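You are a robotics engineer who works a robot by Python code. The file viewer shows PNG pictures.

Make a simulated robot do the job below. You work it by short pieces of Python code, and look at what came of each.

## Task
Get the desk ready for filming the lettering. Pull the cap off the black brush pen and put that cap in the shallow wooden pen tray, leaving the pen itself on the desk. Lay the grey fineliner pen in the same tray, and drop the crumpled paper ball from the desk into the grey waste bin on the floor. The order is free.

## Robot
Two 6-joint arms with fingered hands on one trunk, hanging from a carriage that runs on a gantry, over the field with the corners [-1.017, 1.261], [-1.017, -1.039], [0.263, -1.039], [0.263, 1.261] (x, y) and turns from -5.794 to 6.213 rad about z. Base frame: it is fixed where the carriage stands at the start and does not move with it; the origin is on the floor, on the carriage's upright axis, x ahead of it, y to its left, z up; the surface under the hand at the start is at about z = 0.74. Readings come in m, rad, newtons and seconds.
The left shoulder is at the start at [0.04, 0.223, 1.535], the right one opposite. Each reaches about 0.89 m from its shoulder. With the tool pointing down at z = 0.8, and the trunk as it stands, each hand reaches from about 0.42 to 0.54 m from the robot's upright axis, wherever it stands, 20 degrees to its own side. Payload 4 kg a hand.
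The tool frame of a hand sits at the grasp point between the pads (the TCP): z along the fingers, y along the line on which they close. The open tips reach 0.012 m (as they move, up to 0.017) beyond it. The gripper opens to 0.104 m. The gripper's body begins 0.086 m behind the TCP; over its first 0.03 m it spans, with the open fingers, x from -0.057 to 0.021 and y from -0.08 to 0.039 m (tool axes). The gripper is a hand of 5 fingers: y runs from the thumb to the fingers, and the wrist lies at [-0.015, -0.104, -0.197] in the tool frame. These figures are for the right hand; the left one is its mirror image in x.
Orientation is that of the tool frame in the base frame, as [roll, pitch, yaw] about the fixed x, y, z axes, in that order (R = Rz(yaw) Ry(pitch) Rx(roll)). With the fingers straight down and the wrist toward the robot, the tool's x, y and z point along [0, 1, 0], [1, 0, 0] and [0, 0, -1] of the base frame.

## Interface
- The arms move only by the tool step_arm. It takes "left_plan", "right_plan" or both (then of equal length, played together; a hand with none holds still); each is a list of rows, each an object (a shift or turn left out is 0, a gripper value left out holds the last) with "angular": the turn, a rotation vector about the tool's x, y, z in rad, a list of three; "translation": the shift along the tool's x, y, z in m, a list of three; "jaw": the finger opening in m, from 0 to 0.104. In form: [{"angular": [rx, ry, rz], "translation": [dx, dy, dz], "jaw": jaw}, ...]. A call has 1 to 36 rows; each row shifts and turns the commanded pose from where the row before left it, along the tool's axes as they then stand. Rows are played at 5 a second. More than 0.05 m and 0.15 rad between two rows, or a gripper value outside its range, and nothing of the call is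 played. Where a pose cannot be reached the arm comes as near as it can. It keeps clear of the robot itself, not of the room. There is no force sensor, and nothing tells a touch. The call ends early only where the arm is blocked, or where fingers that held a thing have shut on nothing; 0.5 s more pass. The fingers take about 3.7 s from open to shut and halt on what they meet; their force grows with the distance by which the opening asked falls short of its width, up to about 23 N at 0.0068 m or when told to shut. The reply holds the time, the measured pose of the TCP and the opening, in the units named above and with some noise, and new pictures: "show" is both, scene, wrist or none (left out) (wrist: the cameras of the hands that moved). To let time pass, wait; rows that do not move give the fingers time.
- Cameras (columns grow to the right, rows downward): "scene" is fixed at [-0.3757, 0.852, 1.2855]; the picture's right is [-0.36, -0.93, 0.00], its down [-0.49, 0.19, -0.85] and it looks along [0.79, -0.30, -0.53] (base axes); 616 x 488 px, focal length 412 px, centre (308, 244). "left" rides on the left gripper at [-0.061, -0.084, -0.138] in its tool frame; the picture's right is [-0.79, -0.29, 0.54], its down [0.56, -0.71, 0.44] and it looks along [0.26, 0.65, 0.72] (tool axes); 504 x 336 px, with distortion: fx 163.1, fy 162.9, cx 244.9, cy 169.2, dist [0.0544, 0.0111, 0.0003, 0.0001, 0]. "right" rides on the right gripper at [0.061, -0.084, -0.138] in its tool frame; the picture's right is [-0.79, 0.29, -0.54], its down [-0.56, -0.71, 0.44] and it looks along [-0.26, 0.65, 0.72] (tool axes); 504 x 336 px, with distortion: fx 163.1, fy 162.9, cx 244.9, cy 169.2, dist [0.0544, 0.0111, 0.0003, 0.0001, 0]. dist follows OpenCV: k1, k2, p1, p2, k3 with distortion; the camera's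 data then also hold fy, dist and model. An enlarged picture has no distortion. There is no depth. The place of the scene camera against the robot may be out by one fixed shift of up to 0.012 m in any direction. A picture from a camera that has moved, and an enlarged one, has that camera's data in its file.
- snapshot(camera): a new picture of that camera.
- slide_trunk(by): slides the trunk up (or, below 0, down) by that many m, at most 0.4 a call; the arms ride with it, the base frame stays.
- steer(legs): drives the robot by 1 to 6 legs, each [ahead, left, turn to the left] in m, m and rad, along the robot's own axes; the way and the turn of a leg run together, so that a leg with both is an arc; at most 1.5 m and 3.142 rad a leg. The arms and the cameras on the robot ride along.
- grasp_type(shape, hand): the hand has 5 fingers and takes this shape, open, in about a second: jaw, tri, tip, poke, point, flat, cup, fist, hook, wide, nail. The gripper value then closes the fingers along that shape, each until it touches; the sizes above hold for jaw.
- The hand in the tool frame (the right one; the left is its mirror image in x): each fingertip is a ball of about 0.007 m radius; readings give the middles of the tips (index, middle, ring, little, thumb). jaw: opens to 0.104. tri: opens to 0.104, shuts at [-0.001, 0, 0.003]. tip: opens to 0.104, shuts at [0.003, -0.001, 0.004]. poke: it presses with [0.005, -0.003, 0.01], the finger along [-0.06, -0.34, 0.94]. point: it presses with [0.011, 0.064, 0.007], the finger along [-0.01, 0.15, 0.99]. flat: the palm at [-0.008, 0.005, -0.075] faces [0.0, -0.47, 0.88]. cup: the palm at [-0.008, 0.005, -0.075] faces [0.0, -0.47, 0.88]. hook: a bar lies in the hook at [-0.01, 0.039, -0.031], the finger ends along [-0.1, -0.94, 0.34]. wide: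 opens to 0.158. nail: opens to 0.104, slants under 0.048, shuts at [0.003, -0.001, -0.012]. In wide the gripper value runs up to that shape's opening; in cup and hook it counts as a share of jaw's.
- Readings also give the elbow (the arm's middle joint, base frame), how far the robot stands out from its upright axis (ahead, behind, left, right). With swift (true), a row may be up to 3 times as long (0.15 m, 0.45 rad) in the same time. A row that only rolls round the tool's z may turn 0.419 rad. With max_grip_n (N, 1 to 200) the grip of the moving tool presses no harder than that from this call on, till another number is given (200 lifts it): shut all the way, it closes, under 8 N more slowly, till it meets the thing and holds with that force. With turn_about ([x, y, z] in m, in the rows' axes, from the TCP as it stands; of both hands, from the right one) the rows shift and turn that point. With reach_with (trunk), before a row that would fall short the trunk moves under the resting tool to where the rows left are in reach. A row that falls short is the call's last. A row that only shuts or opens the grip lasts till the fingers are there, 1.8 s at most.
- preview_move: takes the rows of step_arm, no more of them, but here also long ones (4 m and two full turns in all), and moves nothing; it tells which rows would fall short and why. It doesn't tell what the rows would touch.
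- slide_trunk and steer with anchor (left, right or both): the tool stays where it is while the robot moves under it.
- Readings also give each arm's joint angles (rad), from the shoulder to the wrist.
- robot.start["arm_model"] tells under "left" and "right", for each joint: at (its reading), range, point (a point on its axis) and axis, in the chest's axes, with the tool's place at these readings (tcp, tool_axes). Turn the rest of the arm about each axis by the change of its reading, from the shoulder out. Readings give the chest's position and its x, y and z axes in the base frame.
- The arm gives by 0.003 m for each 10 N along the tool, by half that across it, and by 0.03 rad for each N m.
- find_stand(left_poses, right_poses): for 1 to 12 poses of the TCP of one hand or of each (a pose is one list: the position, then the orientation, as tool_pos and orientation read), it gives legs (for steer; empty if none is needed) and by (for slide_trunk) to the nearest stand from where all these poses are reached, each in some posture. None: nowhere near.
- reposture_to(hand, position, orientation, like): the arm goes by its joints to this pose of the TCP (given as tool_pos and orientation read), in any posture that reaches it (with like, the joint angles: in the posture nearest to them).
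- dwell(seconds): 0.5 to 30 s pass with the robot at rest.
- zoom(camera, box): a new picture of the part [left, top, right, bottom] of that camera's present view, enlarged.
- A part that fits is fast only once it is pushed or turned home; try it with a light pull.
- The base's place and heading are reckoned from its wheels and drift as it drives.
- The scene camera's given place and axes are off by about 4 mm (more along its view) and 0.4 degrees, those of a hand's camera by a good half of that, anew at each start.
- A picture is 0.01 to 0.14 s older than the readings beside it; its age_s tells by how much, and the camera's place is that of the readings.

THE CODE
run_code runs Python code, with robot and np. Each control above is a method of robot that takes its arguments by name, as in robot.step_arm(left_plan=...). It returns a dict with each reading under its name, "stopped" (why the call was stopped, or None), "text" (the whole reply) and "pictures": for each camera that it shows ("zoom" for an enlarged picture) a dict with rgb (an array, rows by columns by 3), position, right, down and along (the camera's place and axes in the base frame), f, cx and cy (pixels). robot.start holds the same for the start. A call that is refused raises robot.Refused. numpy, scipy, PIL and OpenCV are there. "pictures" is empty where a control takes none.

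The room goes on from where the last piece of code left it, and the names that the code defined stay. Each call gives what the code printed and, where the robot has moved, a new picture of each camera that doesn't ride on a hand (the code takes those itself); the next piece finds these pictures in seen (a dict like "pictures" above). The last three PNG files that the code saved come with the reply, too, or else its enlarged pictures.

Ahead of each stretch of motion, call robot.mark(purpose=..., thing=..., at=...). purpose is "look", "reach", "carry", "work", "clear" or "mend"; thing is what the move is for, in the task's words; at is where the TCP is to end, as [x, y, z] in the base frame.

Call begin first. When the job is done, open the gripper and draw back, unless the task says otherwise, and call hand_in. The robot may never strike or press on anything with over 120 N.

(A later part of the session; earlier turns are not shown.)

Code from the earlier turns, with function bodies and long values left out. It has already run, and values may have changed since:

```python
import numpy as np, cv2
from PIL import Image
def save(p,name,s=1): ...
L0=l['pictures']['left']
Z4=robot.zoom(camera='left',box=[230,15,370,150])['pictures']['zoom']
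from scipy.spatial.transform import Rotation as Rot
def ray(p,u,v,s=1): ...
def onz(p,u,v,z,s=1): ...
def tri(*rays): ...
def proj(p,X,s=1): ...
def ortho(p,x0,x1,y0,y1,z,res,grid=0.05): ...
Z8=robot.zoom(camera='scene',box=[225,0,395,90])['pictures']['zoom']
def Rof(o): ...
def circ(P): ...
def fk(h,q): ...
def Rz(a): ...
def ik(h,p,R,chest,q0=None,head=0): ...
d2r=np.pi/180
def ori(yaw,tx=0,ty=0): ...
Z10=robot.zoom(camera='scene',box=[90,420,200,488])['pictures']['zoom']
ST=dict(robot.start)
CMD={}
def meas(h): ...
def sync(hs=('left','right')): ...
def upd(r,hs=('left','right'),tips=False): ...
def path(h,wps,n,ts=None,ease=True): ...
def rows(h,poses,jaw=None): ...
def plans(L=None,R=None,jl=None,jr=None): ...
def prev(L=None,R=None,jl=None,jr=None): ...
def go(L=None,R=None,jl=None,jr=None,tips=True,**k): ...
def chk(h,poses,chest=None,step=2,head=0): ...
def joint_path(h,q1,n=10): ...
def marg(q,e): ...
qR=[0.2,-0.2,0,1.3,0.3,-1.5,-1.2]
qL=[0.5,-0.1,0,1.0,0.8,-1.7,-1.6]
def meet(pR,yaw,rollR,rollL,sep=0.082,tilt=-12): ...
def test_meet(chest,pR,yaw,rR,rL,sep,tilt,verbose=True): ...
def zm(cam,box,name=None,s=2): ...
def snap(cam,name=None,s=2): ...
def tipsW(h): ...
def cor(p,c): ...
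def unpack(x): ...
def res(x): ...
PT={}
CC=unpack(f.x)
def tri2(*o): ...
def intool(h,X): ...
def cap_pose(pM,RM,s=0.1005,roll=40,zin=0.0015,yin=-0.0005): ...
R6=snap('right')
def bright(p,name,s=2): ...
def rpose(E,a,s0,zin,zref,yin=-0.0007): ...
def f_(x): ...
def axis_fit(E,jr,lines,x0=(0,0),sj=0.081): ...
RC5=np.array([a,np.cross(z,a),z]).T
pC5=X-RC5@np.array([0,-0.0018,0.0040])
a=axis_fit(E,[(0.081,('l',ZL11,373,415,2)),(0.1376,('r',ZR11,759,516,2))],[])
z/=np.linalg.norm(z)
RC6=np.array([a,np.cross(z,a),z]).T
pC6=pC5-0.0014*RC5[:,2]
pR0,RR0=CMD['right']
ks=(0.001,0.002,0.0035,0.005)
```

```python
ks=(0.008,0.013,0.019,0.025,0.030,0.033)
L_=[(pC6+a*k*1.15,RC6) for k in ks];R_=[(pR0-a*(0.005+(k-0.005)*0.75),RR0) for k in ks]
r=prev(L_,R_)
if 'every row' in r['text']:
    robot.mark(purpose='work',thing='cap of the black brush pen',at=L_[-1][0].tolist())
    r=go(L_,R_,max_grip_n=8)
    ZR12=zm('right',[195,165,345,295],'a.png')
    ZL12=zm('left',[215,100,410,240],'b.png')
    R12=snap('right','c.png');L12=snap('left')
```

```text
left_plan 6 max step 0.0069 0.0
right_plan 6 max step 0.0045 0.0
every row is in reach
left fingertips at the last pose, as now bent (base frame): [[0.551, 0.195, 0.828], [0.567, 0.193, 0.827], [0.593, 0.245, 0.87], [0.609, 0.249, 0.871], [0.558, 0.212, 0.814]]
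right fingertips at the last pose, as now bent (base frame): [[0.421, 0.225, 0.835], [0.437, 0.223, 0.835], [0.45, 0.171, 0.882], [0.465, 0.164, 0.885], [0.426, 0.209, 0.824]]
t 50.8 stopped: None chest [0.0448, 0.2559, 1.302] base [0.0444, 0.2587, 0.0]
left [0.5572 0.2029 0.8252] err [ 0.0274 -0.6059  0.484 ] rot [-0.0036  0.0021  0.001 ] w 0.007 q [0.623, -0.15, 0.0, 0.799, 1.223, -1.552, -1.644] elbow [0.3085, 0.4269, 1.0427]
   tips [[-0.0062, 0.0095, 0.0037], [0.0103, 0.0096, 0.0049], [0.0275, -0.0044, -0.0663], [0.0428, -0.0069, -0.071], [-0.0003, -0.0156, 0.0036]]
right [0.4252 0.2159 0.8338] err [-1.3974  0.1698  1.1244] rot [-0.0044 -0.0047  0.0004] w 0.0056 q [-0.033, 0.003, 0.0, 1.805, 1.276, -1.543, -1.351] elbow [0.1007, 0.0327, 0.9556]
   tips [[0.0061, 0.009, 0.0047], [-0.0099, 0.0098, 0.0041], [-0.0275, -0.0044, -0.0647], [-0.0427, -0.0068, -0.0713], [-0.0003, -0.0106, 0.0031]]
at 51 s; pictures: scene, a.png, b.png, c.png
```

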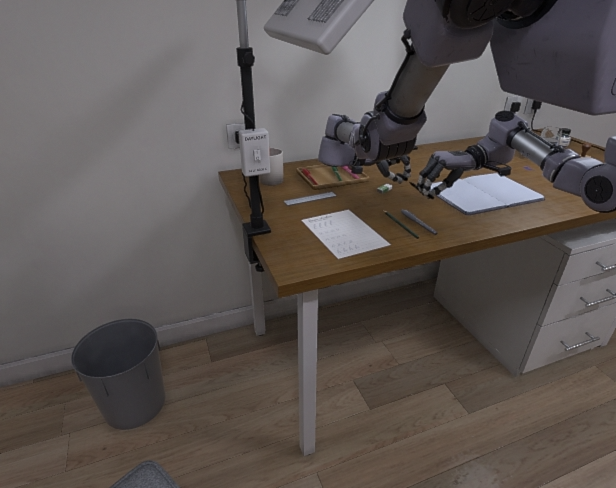

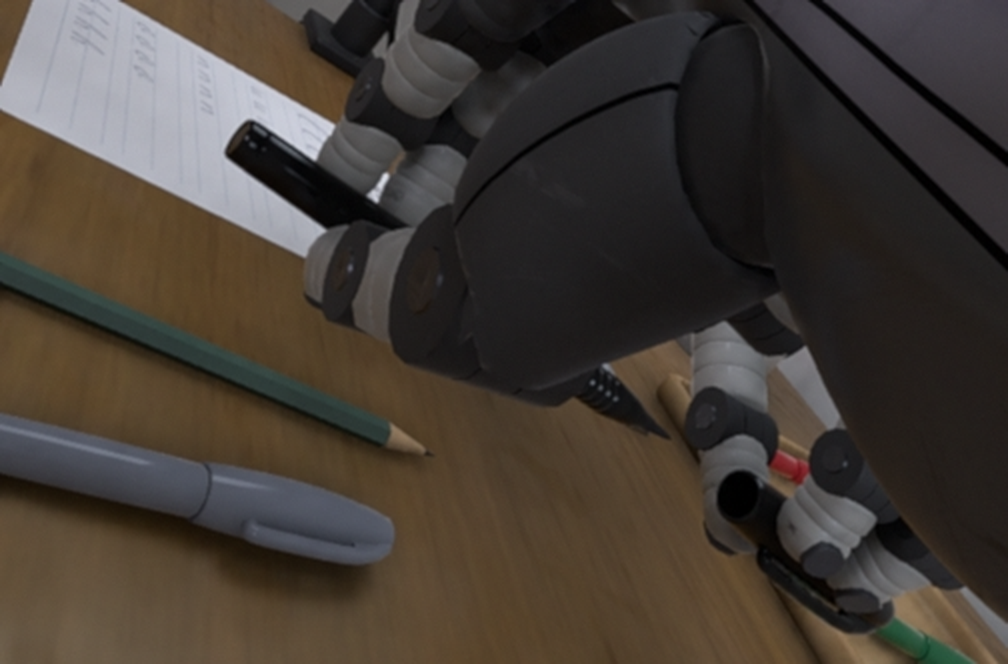

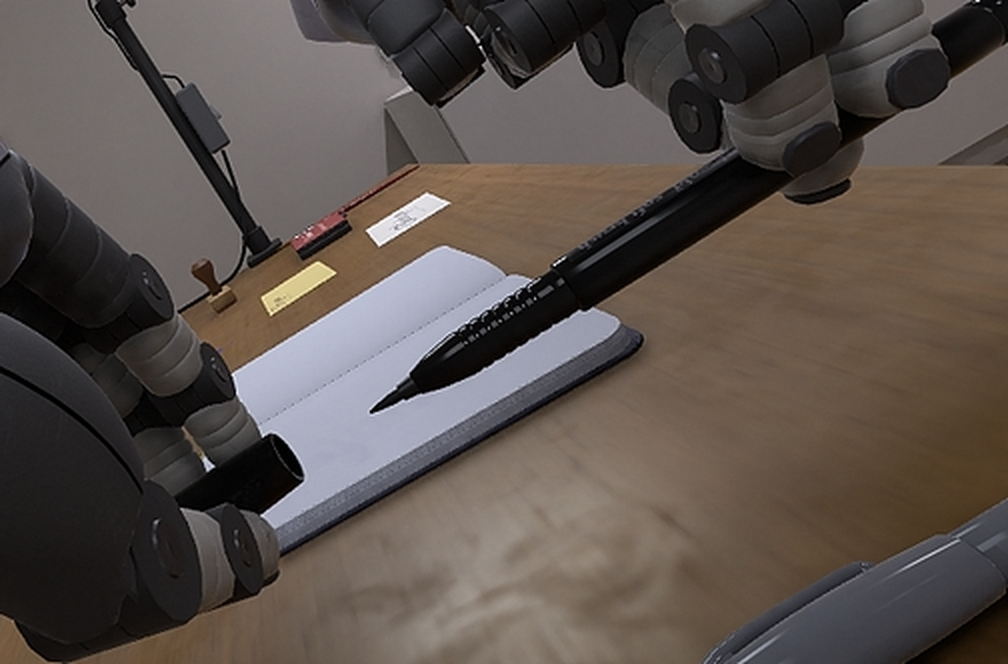

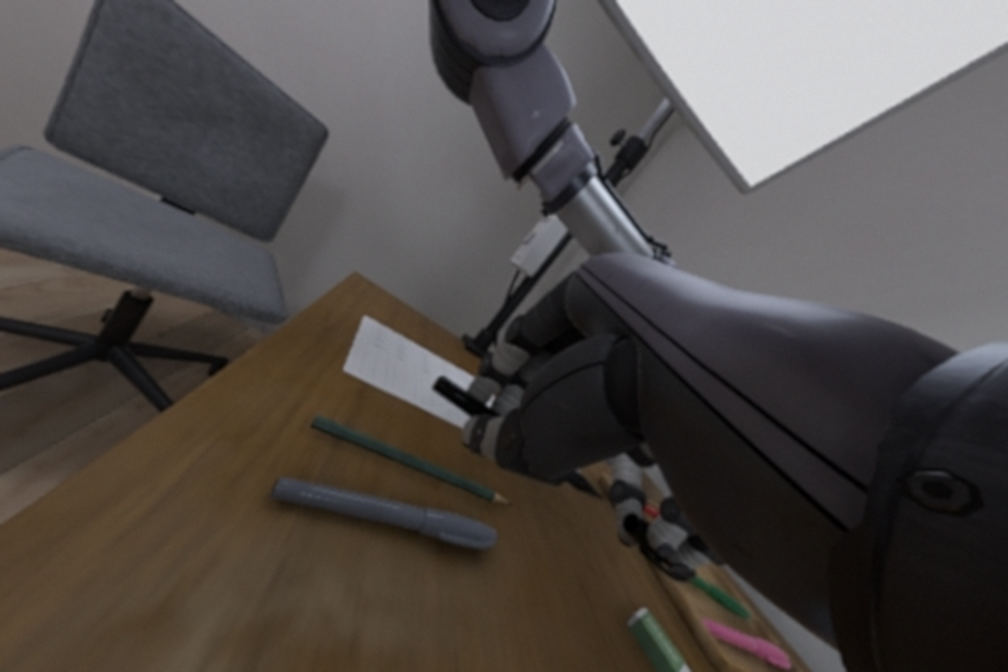

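```python
Tp,e=tri2(('r',ZR12,669,438,2),('l',ZL12,370,412,2));print('tip',e,intool('right',Tp))
Mo,e=tri2(('r',ZR12,738,495,2),('l',ZL12,286,457,2));print('mouth',e,intool('left',Mo))
D,e=tri2(('r',R6,790,169,2),('r',R12,744,194,2),('s',Z8,298,243,1.8));print('far corner',D,e)
C=onz(cor(Z8,CC['s']),672,362,D[2],1.8);print('near corner by level',C)
def onplane(r_,p0,n): o,d=r_;return o+d*((p0-o)@n)/(d@n)
o1,d1=ray(cor(R12,CC['r']),744,194,2);_,d2=ray(cor(R12,CC['r']),600,0,2)
print('near corner by edge plane',onplane(ray(cor(Z8,CC['s']),672,362,1.8),o1,np.cross(d1,d2)))
print('far edge up',onplane(ray(cor(R12,CC['r']),1007,56,2),D,np.array([1,0,0])),'near edge up',onplane(ray(cor(Z8,CC['s']),975,0,1.8),C,np.array([1,0,0])))
print('seat corner',tri2(('r',R6,326,275,2),('r',R12,287,316,2),('s',Z10,335,345,1)))
for uv in [(373,135),(215,0),(320,236),(152,147)]:
    o,d=ray(cor(R6,CC['r']),*uv,2);print(uv,[ (o+d*(y-o[1])/d[1]).round(2) for y in (1.0,1.3,1.6)])
for uv in [(50,203),(135,156),(326,268)]: print('seat',onz(cor(R6,CC['r']),*uv,0.47,2))
print('seat corner scene',onz(cor(Z10,CC['s']),335,345,0.47))
Image.fromarray(ortho(cor(Z4,CC['l']),0.70,0.92,0.19,0.44,0.749,0.0003,0.02)).save('a.png')
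```

```text
tip [0.0006, 0.0006] [-0.0962 -0.0018  0.0107]
mouth [0.0002, 0.0002] [-0.0157 -0.0031  0.002 ]
far corner [0.6916 0.5405 1.1809] [0.0016, 0.0003, 0.0019]
near corner by level [0.3433 0.543  1.1809]
near corner by edge plane [0.3634 0.5342 1.1781]
far edge up [0.6916 0.4048 1.2983] near edge up [0.3433 0.4601 1.2632]
seat corner (array([0.1805, 0.9772, 0.4875]), [0.0372, 0.0377, 0.0077])
(373, 135) [array([0.09, 1.  , 0.88]), array([-0.01,  1.3 ,  0.88]), array([-0.1 ,  1.6 ,  0.88])]
(215, 0) [array([-0.25,  1.  ,  0.88]), array([-0.46,  1.3 ,  0.88]), array([-0.67,  1.6 ,  0.88])]
(320, 236) [array([0.1, 1. , 0.6]), array([0. , 1.3, 0.5]), array([-0.09,  1.6 ,  0.41])]
(152, 147) [array([-0.27,  1.  ,  0.54]), array([-0.48,  1.3 ,  0.43]), array([-0.69,  1.6 ,  0.32])]
seat [-0.1503  0.7166  0.47  ]
seat [-0.3463  1.0777  0.47  ]
seat [0.1087 1.1596 0.47  ]
seat corner scene [0.1833 0.9805 0.47  ]
at 51 s; pictures: a.png
```

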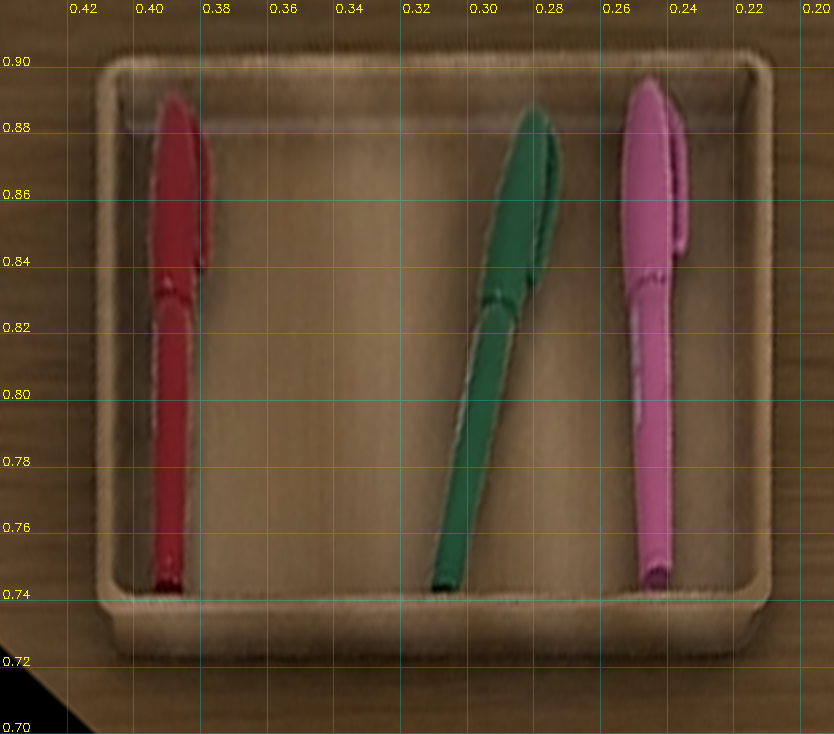

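```python
RP=ori(78,-1.5,0)@Rot.from_rotvec([0,-2.2*d2r,0]).as_matrix()
pP=np.array([0.487,0.128,0.7528])
print('tip',pP+RP@np.array([-0.0962,-0.0018,0.0107]),'end',pP+RP@np.array([0.0293,0.0013,0.0032]))
R_=path('right',[(pP+[-0.004,0.006,0.028],RP),(pP,RP)],13,ts=[0,0.75,1])
L_=path('left',[([0.585,0.275,0.83],ori(-96,-12))],13)
chk('right',R_,step=4);chk('left',L_,step=6)
r=prev(L_,R_)
if 'every row' in r['text'] and (pP+RP@np.array([-0.0962,-0.0018,0.0107]))[2]>0.744:
    robot.mark(purpose='carry',thing='black brush pen',at=pP.tolist())
    r=go(L_,R_)
    ZR12=zm('right',[195,165,325,275],'a.png')
    Ln=snap('left');u,v=proj(Ln,pP+[0.03,-0.006,0])[0];ZL12=zm('left',[u-60,v-45,u+60,v+40],'b.png')
```

```text
tip [0.5811 0.1063 0.7458] end [0.4588 0.1354 0.7485]
0 [0.4311 0.2093 0.8312] [-0.0245  0.0089  0.      1.8015  1.2522 -1.5438 -1.3366] 0.0 el [0.1066 0.0298 0.9573] wr [0.4273 0.0101 0.9329]
4 [0.4617 0.165  0.8135] [ 0.0474 -0.0004  0.      1.7919  0.9823 -1.5906 -1.2683] 0.0 el [0.1314 0.033  0.9597] wr [ 0.451  -0.0017  0.9623]
8 [0.4829 0.1342 0.7812] [ 0.1091 -0.1262  0.      1.7107  0.5253 -1.6184 -1.2919] 0.0 el [0.1521 0.0762 0.966 ] wr [0.4673 0.0248 0.9757]
12 [0.487  0.128  0.7528] [ 0.1201 -0.1006  0.      1.6102  0.5467 -1.5398 -1.3345] 0.0 el [0.1559 0.0674 0.9657] wr [0.4714 0.0193 0.9477]
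0 [0.5582 0.2062 0.8249] [ 0.6161 -0.1518  0.      0.8195  1.1977 -1.5565 -1.6349] 0.0 el [0.306  0.4268 1.0419] wr [0.6004 0.4078 0.9122]
6 [0.5725 0.2429 0.8276] [ 0.5811 -0.1736  0.      1.0252  0.9294 -1.6154 -1.5135] 0.0 el [0.2961 0.4194 1.0353] wr [0.6094 0.4168 0.9633]
12 [0.585 0.275 0.83 ] [ 0.5872 -0.2038  0.      1.1045  0.6896 -1.6649 -1.4817] 0.0 el [0.2967 0.4092 1.0382] wr [0.6149 0.4158 1.0012]
left_plan 13 max step 0.0078 0.05
right_plan 13 max step 0.0157 0.085
every row is in reach
left fingertips at the last pose, as now bent (base frame): [[0.579, 0.265, 0.828], [0.595, 0.263, 0.827], [0.614, 0.29, 0.894], [0.631, 0.292, 0.898], [0.587, 0.289, 0.824]]
right fingertips at the last pose, as now bent (base frame): [[0.483, 0.138, 0.749], [0.499, 0.135, 0.749], [0.51, 0.117, 0.818], [0.524, 0.11, 0.825], [0.485, 0.117, 0.749]]
t 53.8 stopped: None chest [0.0449, 0.2559, 1.302] base [0.0444, 0.2587, 0.0]
left [0.585  0.2754 0.8294] err [ 0.   0.4 -0.6] rot [-0.0014 -0.0019 -0.0043] w 0.0071 q [0.592, -0.202, 0.0, 1.101, 0.691, -1.665, -1.482] elbow [0.2948, 0.4089, 1.0379]
   tips [[-0.0062, 0.0095, 0.0037], [0.0104, 0.0095, 0.0039], [0.0275, -0.0044, -0.0663], [0.0428, -0.0069, -0.071], [-0.0003, -0.0156, 0.0036]]
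right [0.488  0.1274 0.7532] err [ 1.  -0.6  0.4] rot [ 0.001  -0.0019  0.0039] w 0.0056 q [0.124, -0.098, 0.0, 1.611, 0.552, -1.546, -1.337] elbow [0.1549, 0.0662, 0.9653]
   tips [[0.0061, 0.009, 0.0047], [-0.0099, 0.0098, 0.0041], [-0.0275, -0.0044, -0.0647], [-0.0427, -0.0068, -0.0713], [-0.0003, -0.0106, 0.0031]]
at 54 s; pictures: scene, a.png, b.png
```

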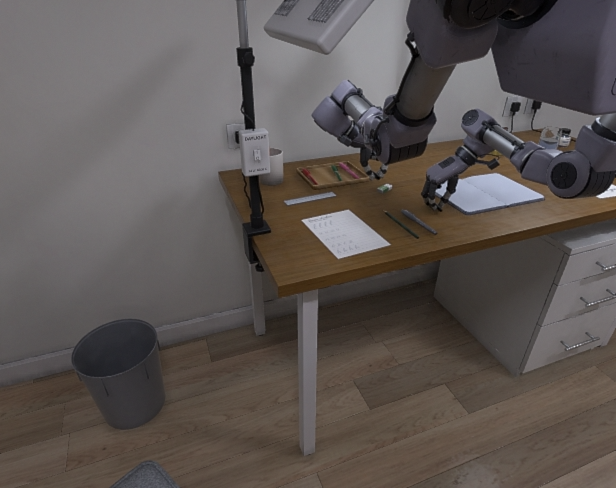

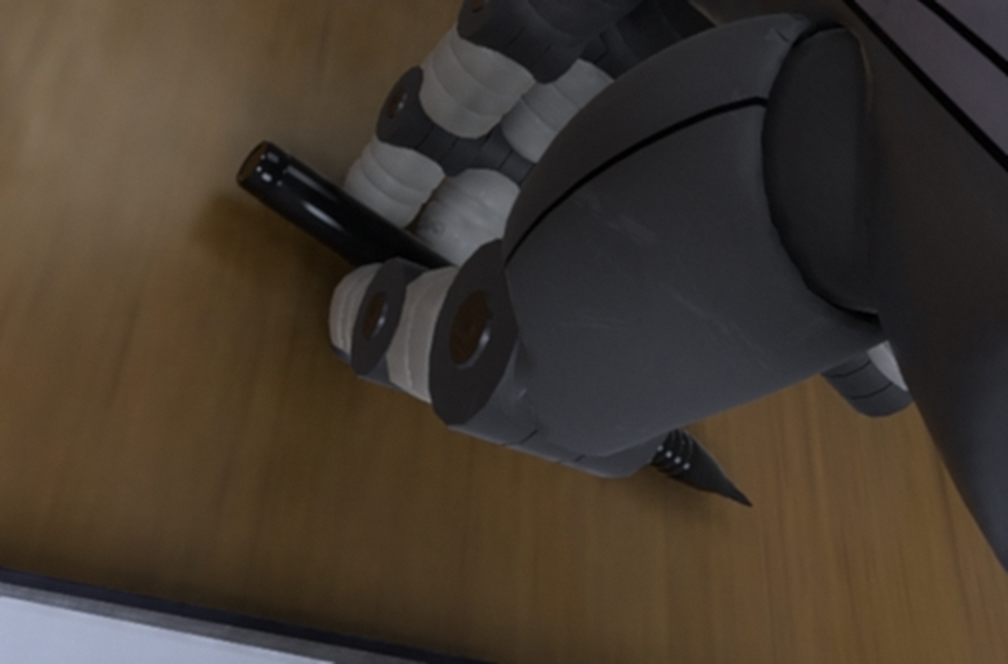

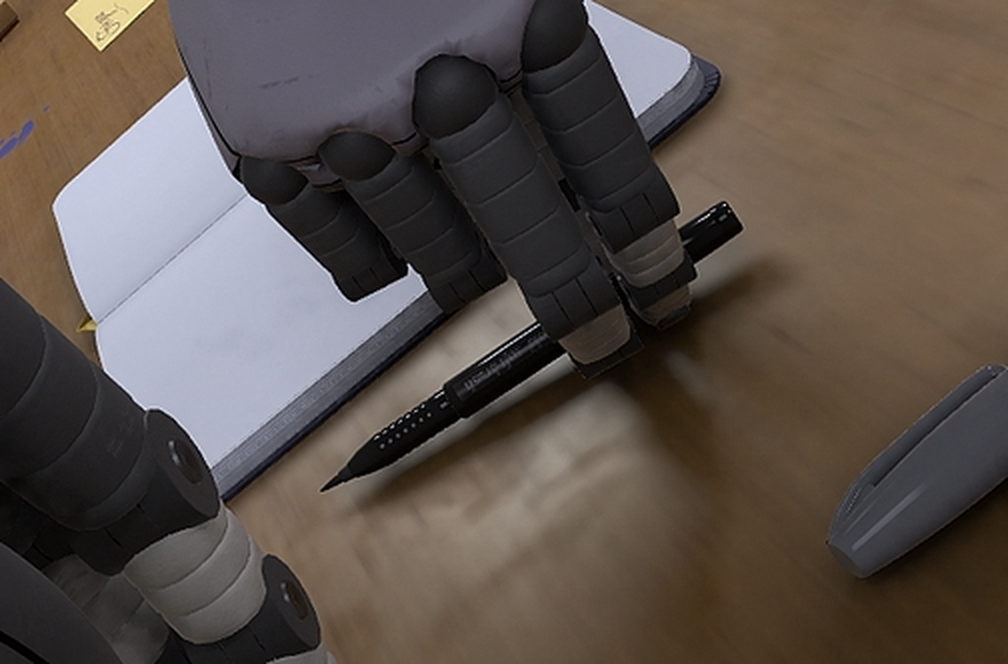

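```python
robot.mark(purpose='clear',thing='black brush pen',at=[0.51,0.125,0.815])
r=go(None,[(pP,RP)]*3,None,[0.016,None,None])
R_=path('right',[(pP+[0,0,0.025],RP),([0.51,0.125,0.815],RP)],7)
r=go(None,R_,None,[None,0.02,None,0.04,None,None,None])
ZL12=zm('left',[u-60,v-45,u+60,v+40],'b.png')
snap('right','a.png')
```

```text
t 55.3 stopped: None chest [0.0449, 0.2559, 1.302] base [0.0444, 0.2587, 0.0]
right [0.4881 0.1272 0.7533] err [ 1.1 -0.8  0.5] rot [ 0.001  -0.0019  0.0029] w 0.0172 q [0.124, -0.098, 0.0, 1.611, 0.552, -1.545, -1.337] elbow [0.1549, 0.0662, 0.9653]
   tips [[0.007, 0.014, 0.0037], [-0.0103, 0.0151, 0.0035], [-0.0275, -0.0044, -0.0647], [-0.0427, -0.0068, -0.0713], [-0.0003, -0.0175, 0.0028]]
t 57.1 stopped: None chest [0.0449, 0.2559, 1.302] base [0.0445, 0.2587, 0.0]
right [0.5106 0.1249 0.8154] err [ 0.6 -0.1  0.4] rot [ 0.001  -0.0019  0.0039] w 0.0399 q [0.201, -0.099, 0.0, 1.712, 0.553, -1.693, -1.237] elbow [0.1825, 0.0683, 0.9712]
   tips [[0.0088, 0.0271, 0.0039], [-0.0096, 0.0268, 0.0039], [-0.0257, -0.0077, -0.0558], [-0.0422, -0.0096, -0.0621], [-0.0004, -0.028, 0.0018]]
at 57 s; pictures: scene, b.png, a.png
```

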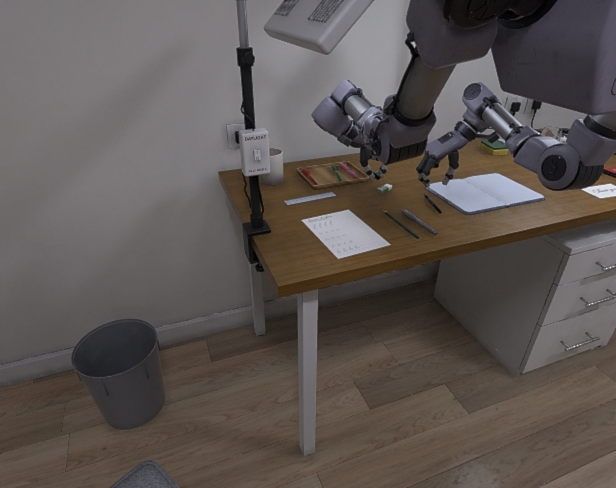

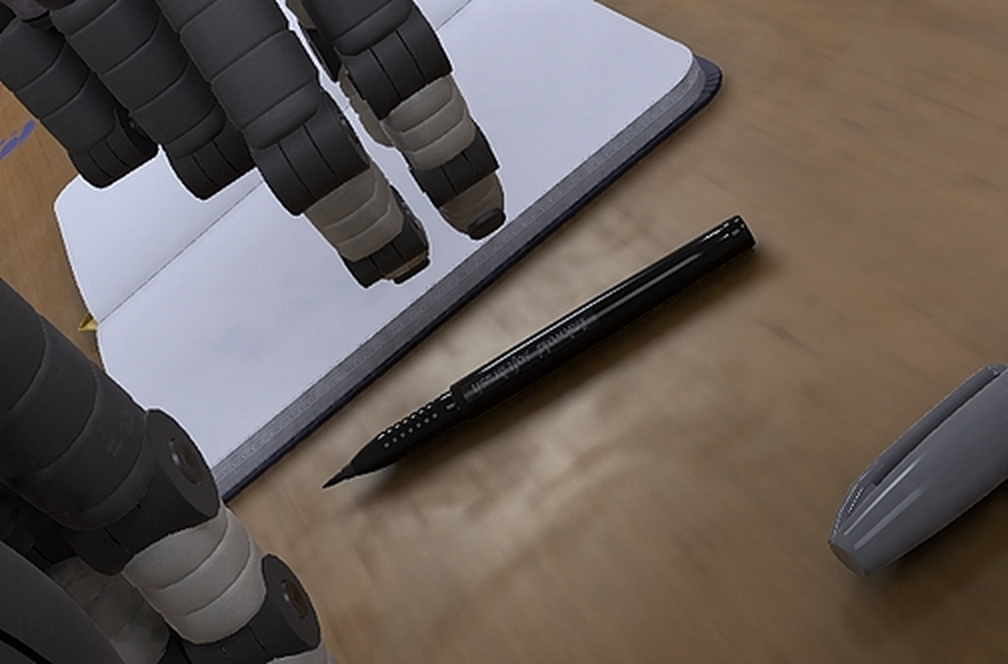

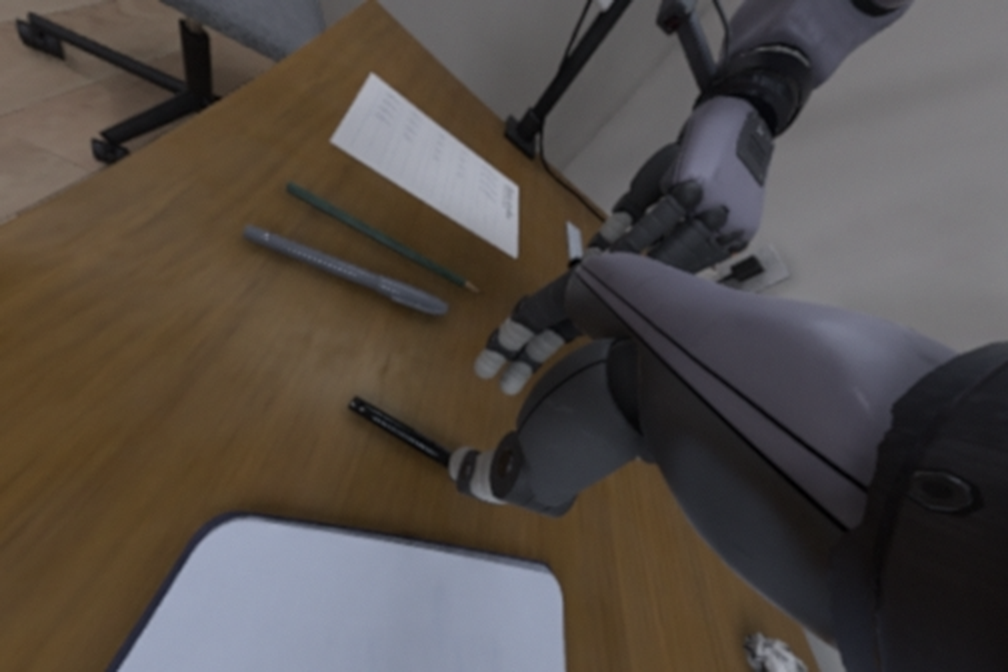

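```python
for chest in ([0.235,0.06,1.302],[0.25,0.06,1.302],[0.245,0.075,1.302]):
    chest=np.array(chest);print('chest',chest)
    for name,h,p,R in [('now','left',*CMD['left']),('grey','left',[0.417,0.2235,0.752],ori(-83,-1.5)),('greyup','left',[0.425,0.225,0.79],ori(-83,-1.5)),('tray','left',[0.797,0.354,0.757],ori(-88,-1.5)),('traycap','left',[0.825,0.325,0.76],ori(-95,0,10)),('traycap2','left',[0.81,0.325,0.76],ori(-95,0,4)),
        ('ball','right',[0.873,0.041,0.76],ori(65,-15,-12)),('ball2','right',[0.873,0.041,0.76],ori(55,-25,-5)),('ball3','right',[0.873,0.041,0.76],ori(50,-10,0))]:
        q,e,pts=ik(h,p,R,chest,qR if h=='right' else qL); print(name,marg(q,e),q,'elbow',pts[3],'wrist',pts[5])
print('wall',onz(cor(R6,CC['r']),0,141,0,2),onz(cor(R6,CC['r']),70,181,0,2))
```

```text
chest [0.235 0.06  1.302]
now 0.127 [-0.037   0.3722  0.      1.9398  1.2636 -1.7455 -1.3159] elbow [0.2934 0.4081 0.9805] wrist [0.6149 0.4158 1.0012]
grey 0.142 [-0.5975  0.0102  0.      2.2163  0.6746 -1.5288 -1.4404] elbow [0.1064 0.2865 1.0005] wrist [0.4186 0.3341 0.9464]
greyup 0.084 [-0.587   0.0224  0.      2.332   0.6845 -1.6222 -1.355 ] elbow [0.1096 0.2907 0.9988] wrist [0.4266 0.3356 0.9844]
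tray 0.005 [ 0.8287  0.2143  0.      0.4681  0.8149 -1.4672 -1.8585] elbow [0.5433 0.3561 1.097 ] wrist [0.8082 0.464  0.9514]
traycap 0.052 [ 0.7662  0.1642  0.      0.6227  0.7932 -1.4319 -1.9607] elbow [0.5322 0.3392 1.0783] wrist [0.8147 0.4307 0.9568]
traycap2 0.021 [ 0.8203  0.1562  0.      0.5199  0.7548 -1.473  -1.9273] elbow [0.5442 0.3365 1.0923] wrist [0.8203 0.4289 0.9578]
ball 0.076 [ 0.5878 -0.2117  0.      0.8365  0.6517 -0.8731 -1.4024] elbow [ 0.4868 -0.0907  1.0388] wrist [ 0.785  -0.0852  0.9224]
ball2 0.11 [ 0.5403 -0.1624  0.      0.8663  0.9003 -0.7995 -1.3902] elbow [ 0.4756 -0.1074  1.0264] wrist [ 0.7689 -0.1037  0.8952]
ball3 0.067 [ 0.6385 -0.2377  0.      0.7618  0.4825 -0.8531 -1.0053] elbow [ 0.4986 -0.082   1.0515] wrist [ 0.7963 -0.0736  0.9362]
chest [0.25  0.06  1.302]
now 0.139 [-0.0852  0.3944  0.      1.9856  1.2786 -1.7218 -1.3074] elbow [0.2931 0.4152 0.9829] wrist [0.6149 0.4158 1.0012]
grey 0.132 [-0.643   0.0106  0.      2.2363  0.6755 -1.5085 -1.4558] elbow [0.1079 0.2866 1.0085] wrist [0.4186 0.3341 0.9464]
greyup 0.073 [-0.6356  0.023   0.      2.3539  0.6835 -1.6008 -1.3709] elbow [0.1101 0.2909 1.0072] wrist [0.4266 0.3356 0.9844]
tray 0.087 [ 0.6808  0.227   0.      0.7413  0.8425 -1.5485 -1.758 ] elbow [0.5245 0.3604 1.0605] wrist [0.8082 0.464  0.9514]
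traycap 0.11 [ 0.659   0.1727  0.      0.8157  0.805  -1.489  -1.8939] elbow [0.5215 0.3421 1.0525] wrist [0.8147 0.4307 0.9568]
traycap2 0.093 [ 0.6908  0.165   0.      0.76    0.7719 -1.5505 -1.8457] elbow [0.5296 0.3395 1.0596] wrist [0.8203 0.4289 0.9578]
ball 0.042 [ 0.5158 -0.2229  0.      0.9518  0.6151 -0.9123 -1.3735] elbow [ 0.4819 -0.087   1.025 ] wrist [ 0.785  -0.0852  0.9224]
ball2 0.078 [ 0.4692 -0.1725  0.      0.978   0.8567 -0.8287 -1.3489] elbow [ 0.4703 -0.104   1.0133] wrist [ 0.7689 -0.1037  0.8952]
ball3 0.03 [ 0.5615 -0.2496  0.      0.8881  0.4461 -0.9017 -0.9818] elbow [ 0.4932 -0.078   1.0359] wrist [ 0.7963 -0.0736  0.9362]
chest [0.245 0.075 1.302]
now 0.121 [-0.0656  0.3294  0.      1.9842  1.2229 -1.7579 -1.3015] elbow [0.2938 0.4093 0.9751] wrist [0.6149 0.4158 1.0012]
grey 0.108 [-0.6209 -0.0725  0.      2.2261  0.6109 -1.5483 -1.489 ] elbow [0.1099 0.273  1.0053] wrist [0.4186 0.3341 0.9464]
greyup 0.079 [-0.6088 -0.0776  0.      2.3423  0.6086 -1.655  -1.4178] elbow [0.1136 0.2713 1.0033] wrist [0.4266 0.3356 0.9844]
tray 0.086 [ 0.6883  0.2005  0.      0.7368  0.8231 -1.5367 -1.7435] elbow [0.5226 0.3665 1.0608] wrist [0.8082 0.464  0.9514]
traycap 0.105 [ 0.6713  0.1455  0.      0.8004  0.7831 -1.4744 -1.8839] elbow [0.5205 0.3478 1.0542] wrist [0.8147 0.4307 0.9568]
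traycap2 0.088 [ 0.704   0.1383  0.      0.7424  0.7519 -1.5347 -1.8357] elbow [0.5287 0.3454 1.0618] wrist [0.8203 0.4289 0.9578]
ball 0.077 [ 0.5308 -0.1932  0.      0.9378  0.65   -0.9216 -1.3881] elbow [ 0.4821 -0.082   1.0261] wrist [ 0.785  -0.0852  0.9224]
ball2 0.113 [ 0.4858 -0.1425  0.      0.9596  0.893  -0.8388 -1.3639] elbow [ 0.4708 -0.0992  1.0149] wrist [ 0.7689 -0.1037  0.8952]
ball3 0.064 [ 0.576  -0.2206  0.      0.8756  0.4812 -0.9103 -0.9988] elbow [ 0.4933 -0.0727  1.0369] wrist [ 0.7963 -0.0736  0.9362]
wall [-1.0862  1.6523  0.    ] [-0.9004  1.6509  0.    ]
at 57 s; pictures: none, as the robot has not moved
```

```python
Lbefore=zm('left',[230,20,500,200])
robot.mark(purpose='carry',thing='cap of the black brush pen',at=[0.825,0.325,0.76])
r=robot.steer(legs=[[0.200,-0.196,0]],anchor='left');upd(r);print(r['text'].split('\n')[-2:]);sync(['right'])
Lafter=zm('left',[230,20,500,200])
Image.fromarray(np.vstack([Lbefore['rgb'],Lafter['rgb']])).save('b.png')
R13=snap('right','a.png')
```

```text
t 63.4 stopped: None chest [0.245, 0.0613, 1.2992] base [0.2479, 0.0567, 0.003]
left [0.5877 0.276  0.831 ] err [2.7 1.  1. ] rot [-0.0003 -0.001  -0.0013] w 0.0062 q [-0.065, 0.387, 0.0, 1.97, 1.276, -1.731, -1.309] elbow [0.2935, 0.414, 0.9789]
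right [ 0.7098 -0.0707  0.8155] err [ 199.8 -195.7    0.5] rot [ 0.001  -0.0019  0.0029] w 0.0399 q [0.199, -0.099, 0.0, 1.714, 0.553, -1.693, -1.237] elbow [0.3877, -0.1276, 0.9737]
['chest position: [0.245, 0.0613, 1.2992]', 'chest axes: [[1.0, -0.0014, 0.0], [0.0014, 1.0, 0.0002], [0.0, -0.0002, 1.0]]']
at 63 s; pictures: scene, b.png, a.png
```

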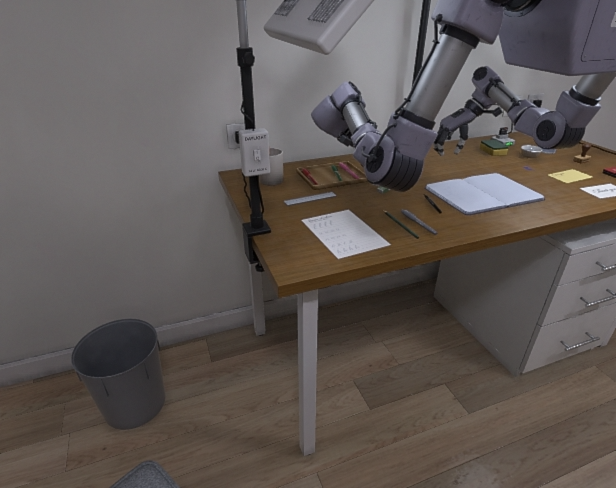

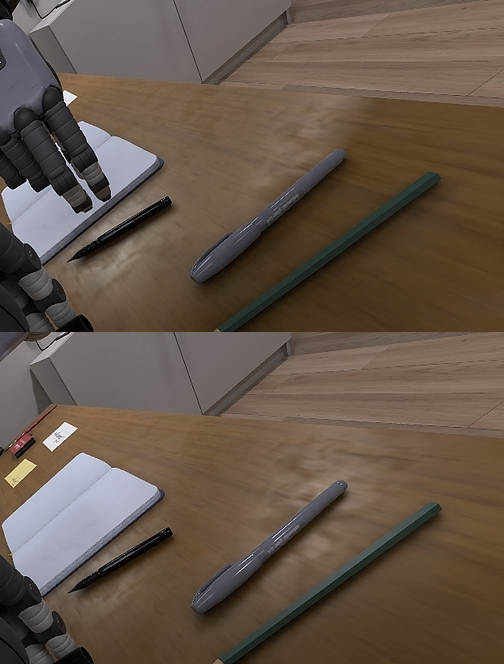

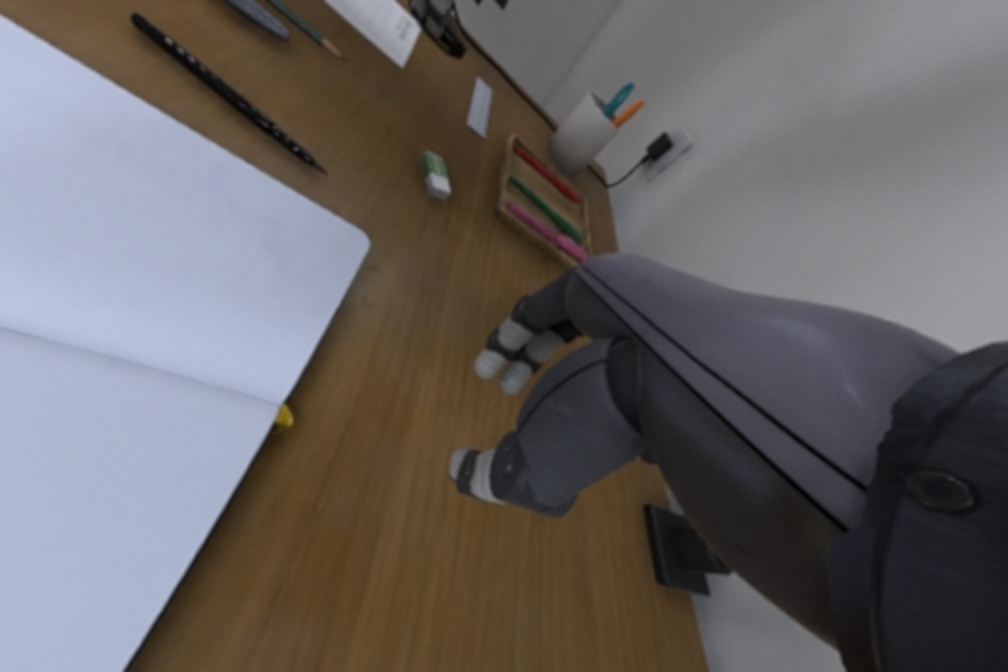

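```python
print('orange',tri2(('r',R13,642,103,2),('l',L0,395,226,2)),'teal',tri2(('r',R13,632,86,2),('l',L0,380,241,2)))
ZR13=zm('right',[235,35,335,135],'a.png')
Zs=zm('scene',[290,150,375,197],'b.png',1.6)
print(proj(cor(ZR13,CC['r']),[PT['tFR'],PT['tFL'],PT['tBL']],2))
Zc=zm('left',[230,165,290,215]);bright(Zc,'c.png')
```

```text
orange (array([0.8906, 0.5147, 0.8749]), [0.0005, 0.0005]) teal (array([0.8716, 0.5458, 0.8779]), [0.0024, 0.0024])
[[271.4652 453.8077]
 [310.9156 208.0971]
 [556.1065 417.8138]]
at 63 s; pictures: a.png, b.png, c.png
```

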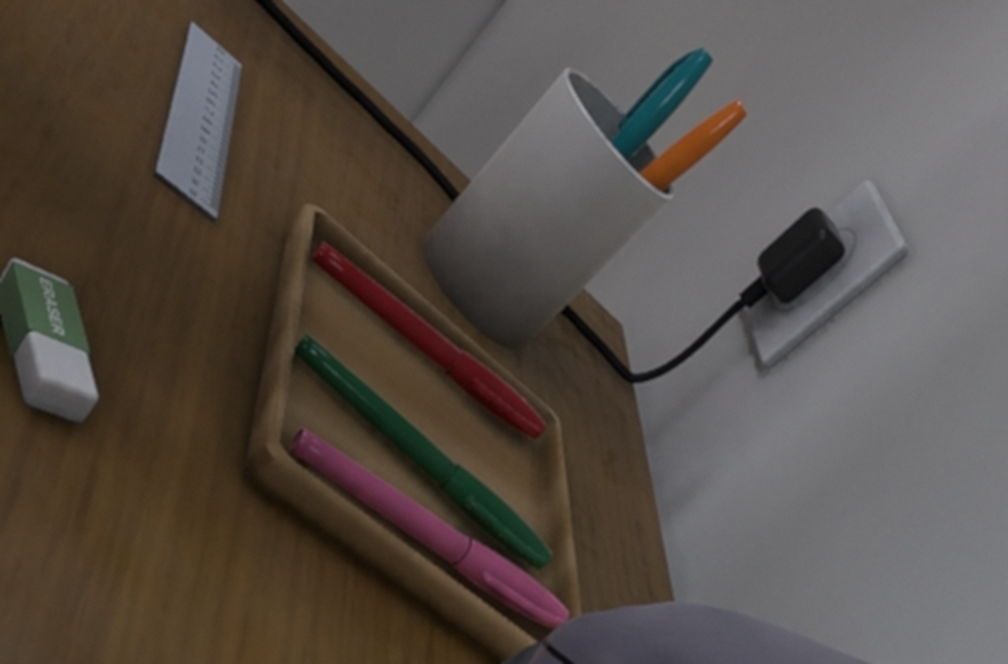

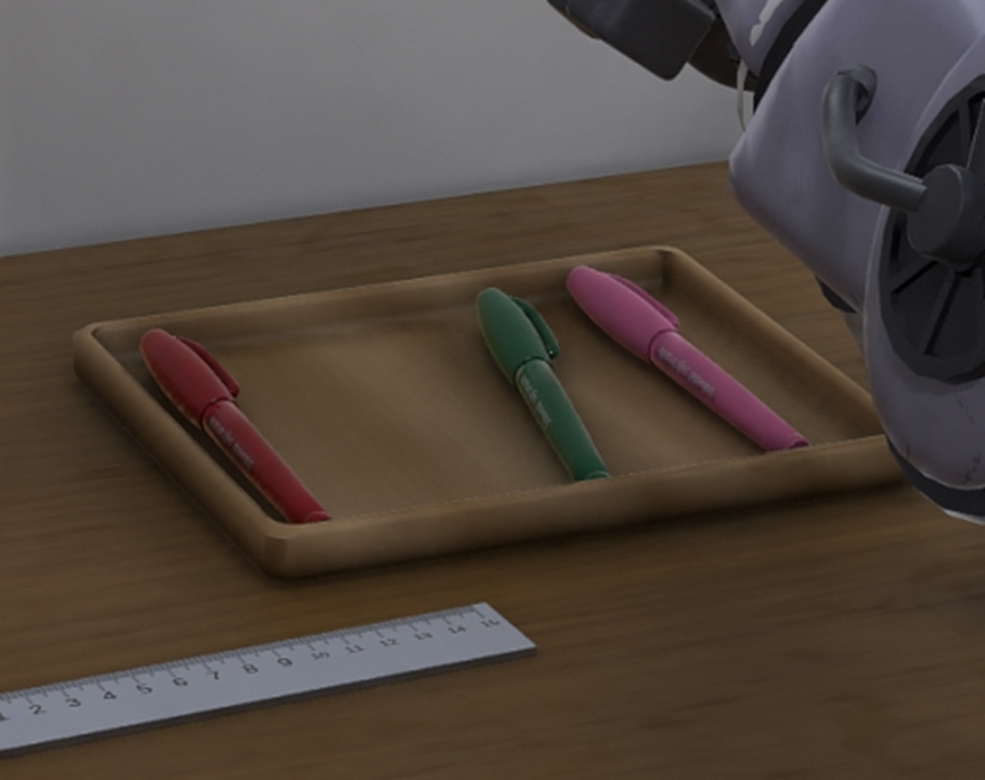

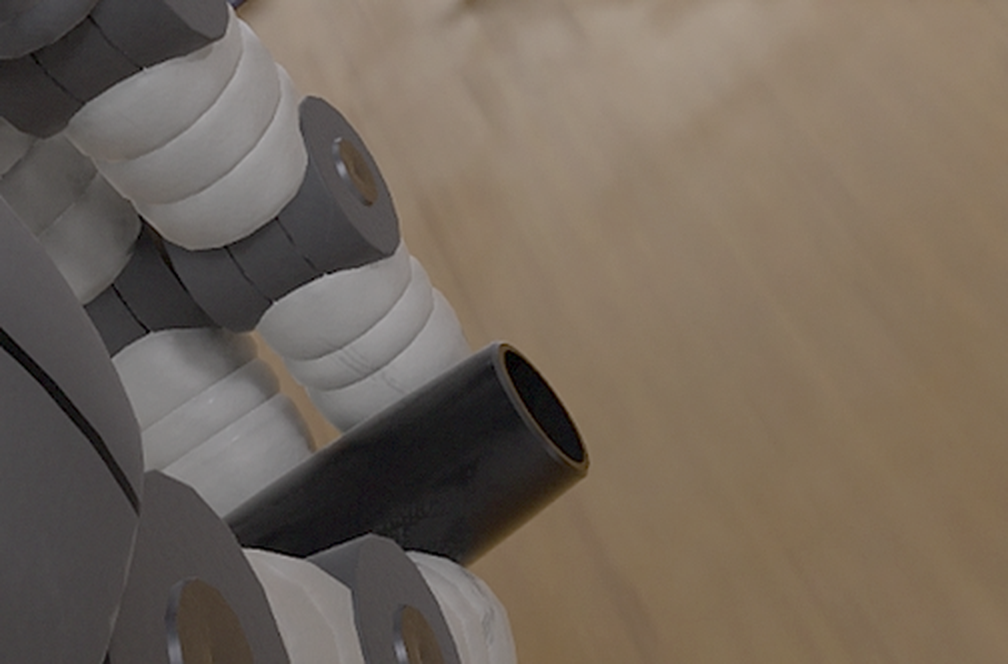

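```python
print('red joint',tri2(('r',ZR13,452,362,2),('s',Zs,217,415,1.6)),'green joint',tri2(('r',ZR13,450,478,2),('s',Zs,532,375,1.6)))
CMD['left']=((CMD['left'][0]+meas('left')[0])/2,CMD['left'][1])
pT=np.array([0.826,0.322,0.761]);RT=ori(-95,0,1)
L_=path('left',[(pT+[-0.015,-0.002,0.04],RT),(pT,RT)],16,ts=[0,0.75,1])
RBall=ori(55,-12,-3)
R_=path('right',[([0.852,0.018,0.815],RBall)],16)
chk('left',L_,step=5)
r=prev(L_,R_,None,0.07)
if 'every row' in r['text']:
    robot.mark(purpose='carry',thing='cap of the black brush pen',at=pT.tolist())
    r=go(L_,R_,None,0.07)
    R14=snap('right','a.png');u,v=proj(R14,pT)[0];ZR14=zm('right',[u-40,v-30,u+40,v+30],'b.png')
    ZL14=zm('left',[215,125,360,240],'c.png')
```

```text
red joint (array([0.826 , 0.3889, 0.7493]), [0.0007, 0.0007]) green joint (array([0.8233, 0.2912, 0.7493]), [0.0001, 0.0001])
0 [0.6002 0.2783 0.8304] [-0.021   0.372   0.      1.9358  1.2588 -1.7551 -1.3086] 0.0 el [0.3085 0.4094 0.978 ] wr [0.6297 0.4178 1.0028]
5 [0.7231 0.3033 0.8238] [ 0.3666  0.2464  0.      1.4654  1.0287 -1.8398 -1.4777] 0.0 el [0.4329 0.3682 0.9985] wr [0.7489 0.4279 1.0078]
10 [0.8101 0.3199 0.8017] [ 0.7014  0.1592  0.      0.887   0.7652 -1.6894 -1.7169] 0.0 el [0.5273 0.3388 1.0591] wr [0.8308 0.4235 0.9989]
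15 [0.826 0.322 0.761] [ 0.9341  0.14    0.      0.3162  0.7219 -1.4209 -1.9529] 0.0052 el [0.577  0.3323 1.1209] wr [0.8398 0.423  0.9613]
left_plan 16 max step 0.0277 0.023
right_plan 16 max step 0.0138 0.037
left hand would fall short: row 15 (row 15: the arm is stretched; short by 0.007 m and 0.0 rad; the last pose is in reach with the trunk moved by -0.15 m; with reach_with the robot looks for a place from which the rows are in reach)
left fingertips at the last pose, as now bent (base frame): [[0.82, 0.312, 0.757], [0.836, 0.31, 0.756], [0.853, 0.323, 0.827], [0.869, 0.325, 0.833], [0.828, 0.335, 0.758]]
right fingertips at the last pose, as now bent (base frame): [[0.862, 0.045, 0.816], [0.877, 0.035, 0.817], [0.861, -0.011, 0.869], [0.872, -0.023, 0.875], [0.838, -0.004, 0.806]]
at 63 s; pictures: scene
```

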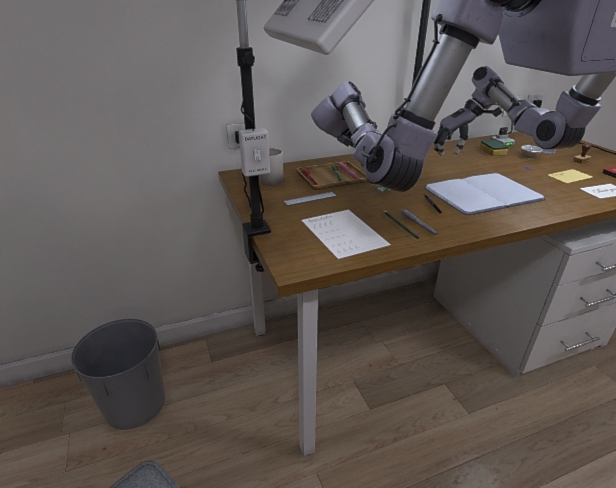

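```python
pT=np.array([0.818,0.323,0.760]);RT=ori(-95,0,6)
L_=path('left',[(pT+[-0.015,-0.002,0.04],RT),(pT,RT)],16,ts=[0,0.75,1])
r=prev(L_,R_,None,0.07)
if 'every row' in r['text']:
    robot.mark(purpose='carry',thing='cap of the black brush pen',at=pT.tolist())
    r=go(L_,R_,None,0.07)
    R14=snap('right','a.png');u,v=proj(R14,pT)[0];ZR14=zm('right',[u-40,v-30,u+40,v+30],'b.png')
    ZL14=zm('left',[215,125,360,240],'c.png')
```

```text
left_plan 16 max step 0.0267 0.026
right_plan 16 max step 0.0138 0.037
every row is in reach
left fingertips at the last pose, as now bent (base frame): [[0.813, 0.313, 0.755], [0.829, 0.311, 0.756], [0.839, 0.325, 0.828], [0.855, 0.326, 0.835], [0.821, 0.336, 0.757]]
right fingertips at the last pose, as now bent (base frame): [[0.862, 0.045, 0.816], [0.877, 0.035, 0.817], [0.861, -0.011, 0.869], [0.872, -0.023, 0.875], [0.838, -0.004, 0.806]]
t 67.0 stopped: None chest [0.2448, 0.0611, 1.2992] base [0.248, 0.0566, 0.003]
left [0.8178 0.3217 0.7597] err [-0.2 -1.3 -0.3] rot [-0.0045  0.0011 -0.0042] w 0.0062 q [0.73, 0.161, 0.0, 0.695, 0.775, -1.51, -1.888] elbow [0.537, 0.3408, 1.0692]
   tips [[-0.0062, 0.0095, 0.0037], [0.01, 0.0094, 0.0054], [0.0275, -0.0044, -0.0663], [0.0428, -0.0069, -0.071], [0.0, -0.0134, 0.0027]]
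right [0.8526 0.0178 0.8146] err [ 0.6 -0.2 -0.4] rot [-0.0004  0.003   0.0001] w 0.068 q [0.447, -0.237, 0.0, 1.251, 0.443, -1.143, -1.0] elbow [0.4566, -0.0785, 1.012]
   tips [[0.0087, 0.0407, 0.0039], [-0.0104, 0.0422, 0.0045], [-0.0257, -0.0077, -0.0558], [-0.0422, -0.0096, -0.0621], [0.0, -0.0428, 0.0026]]
at 67 s; pictures: scene, a.png, b.png, c.png
```

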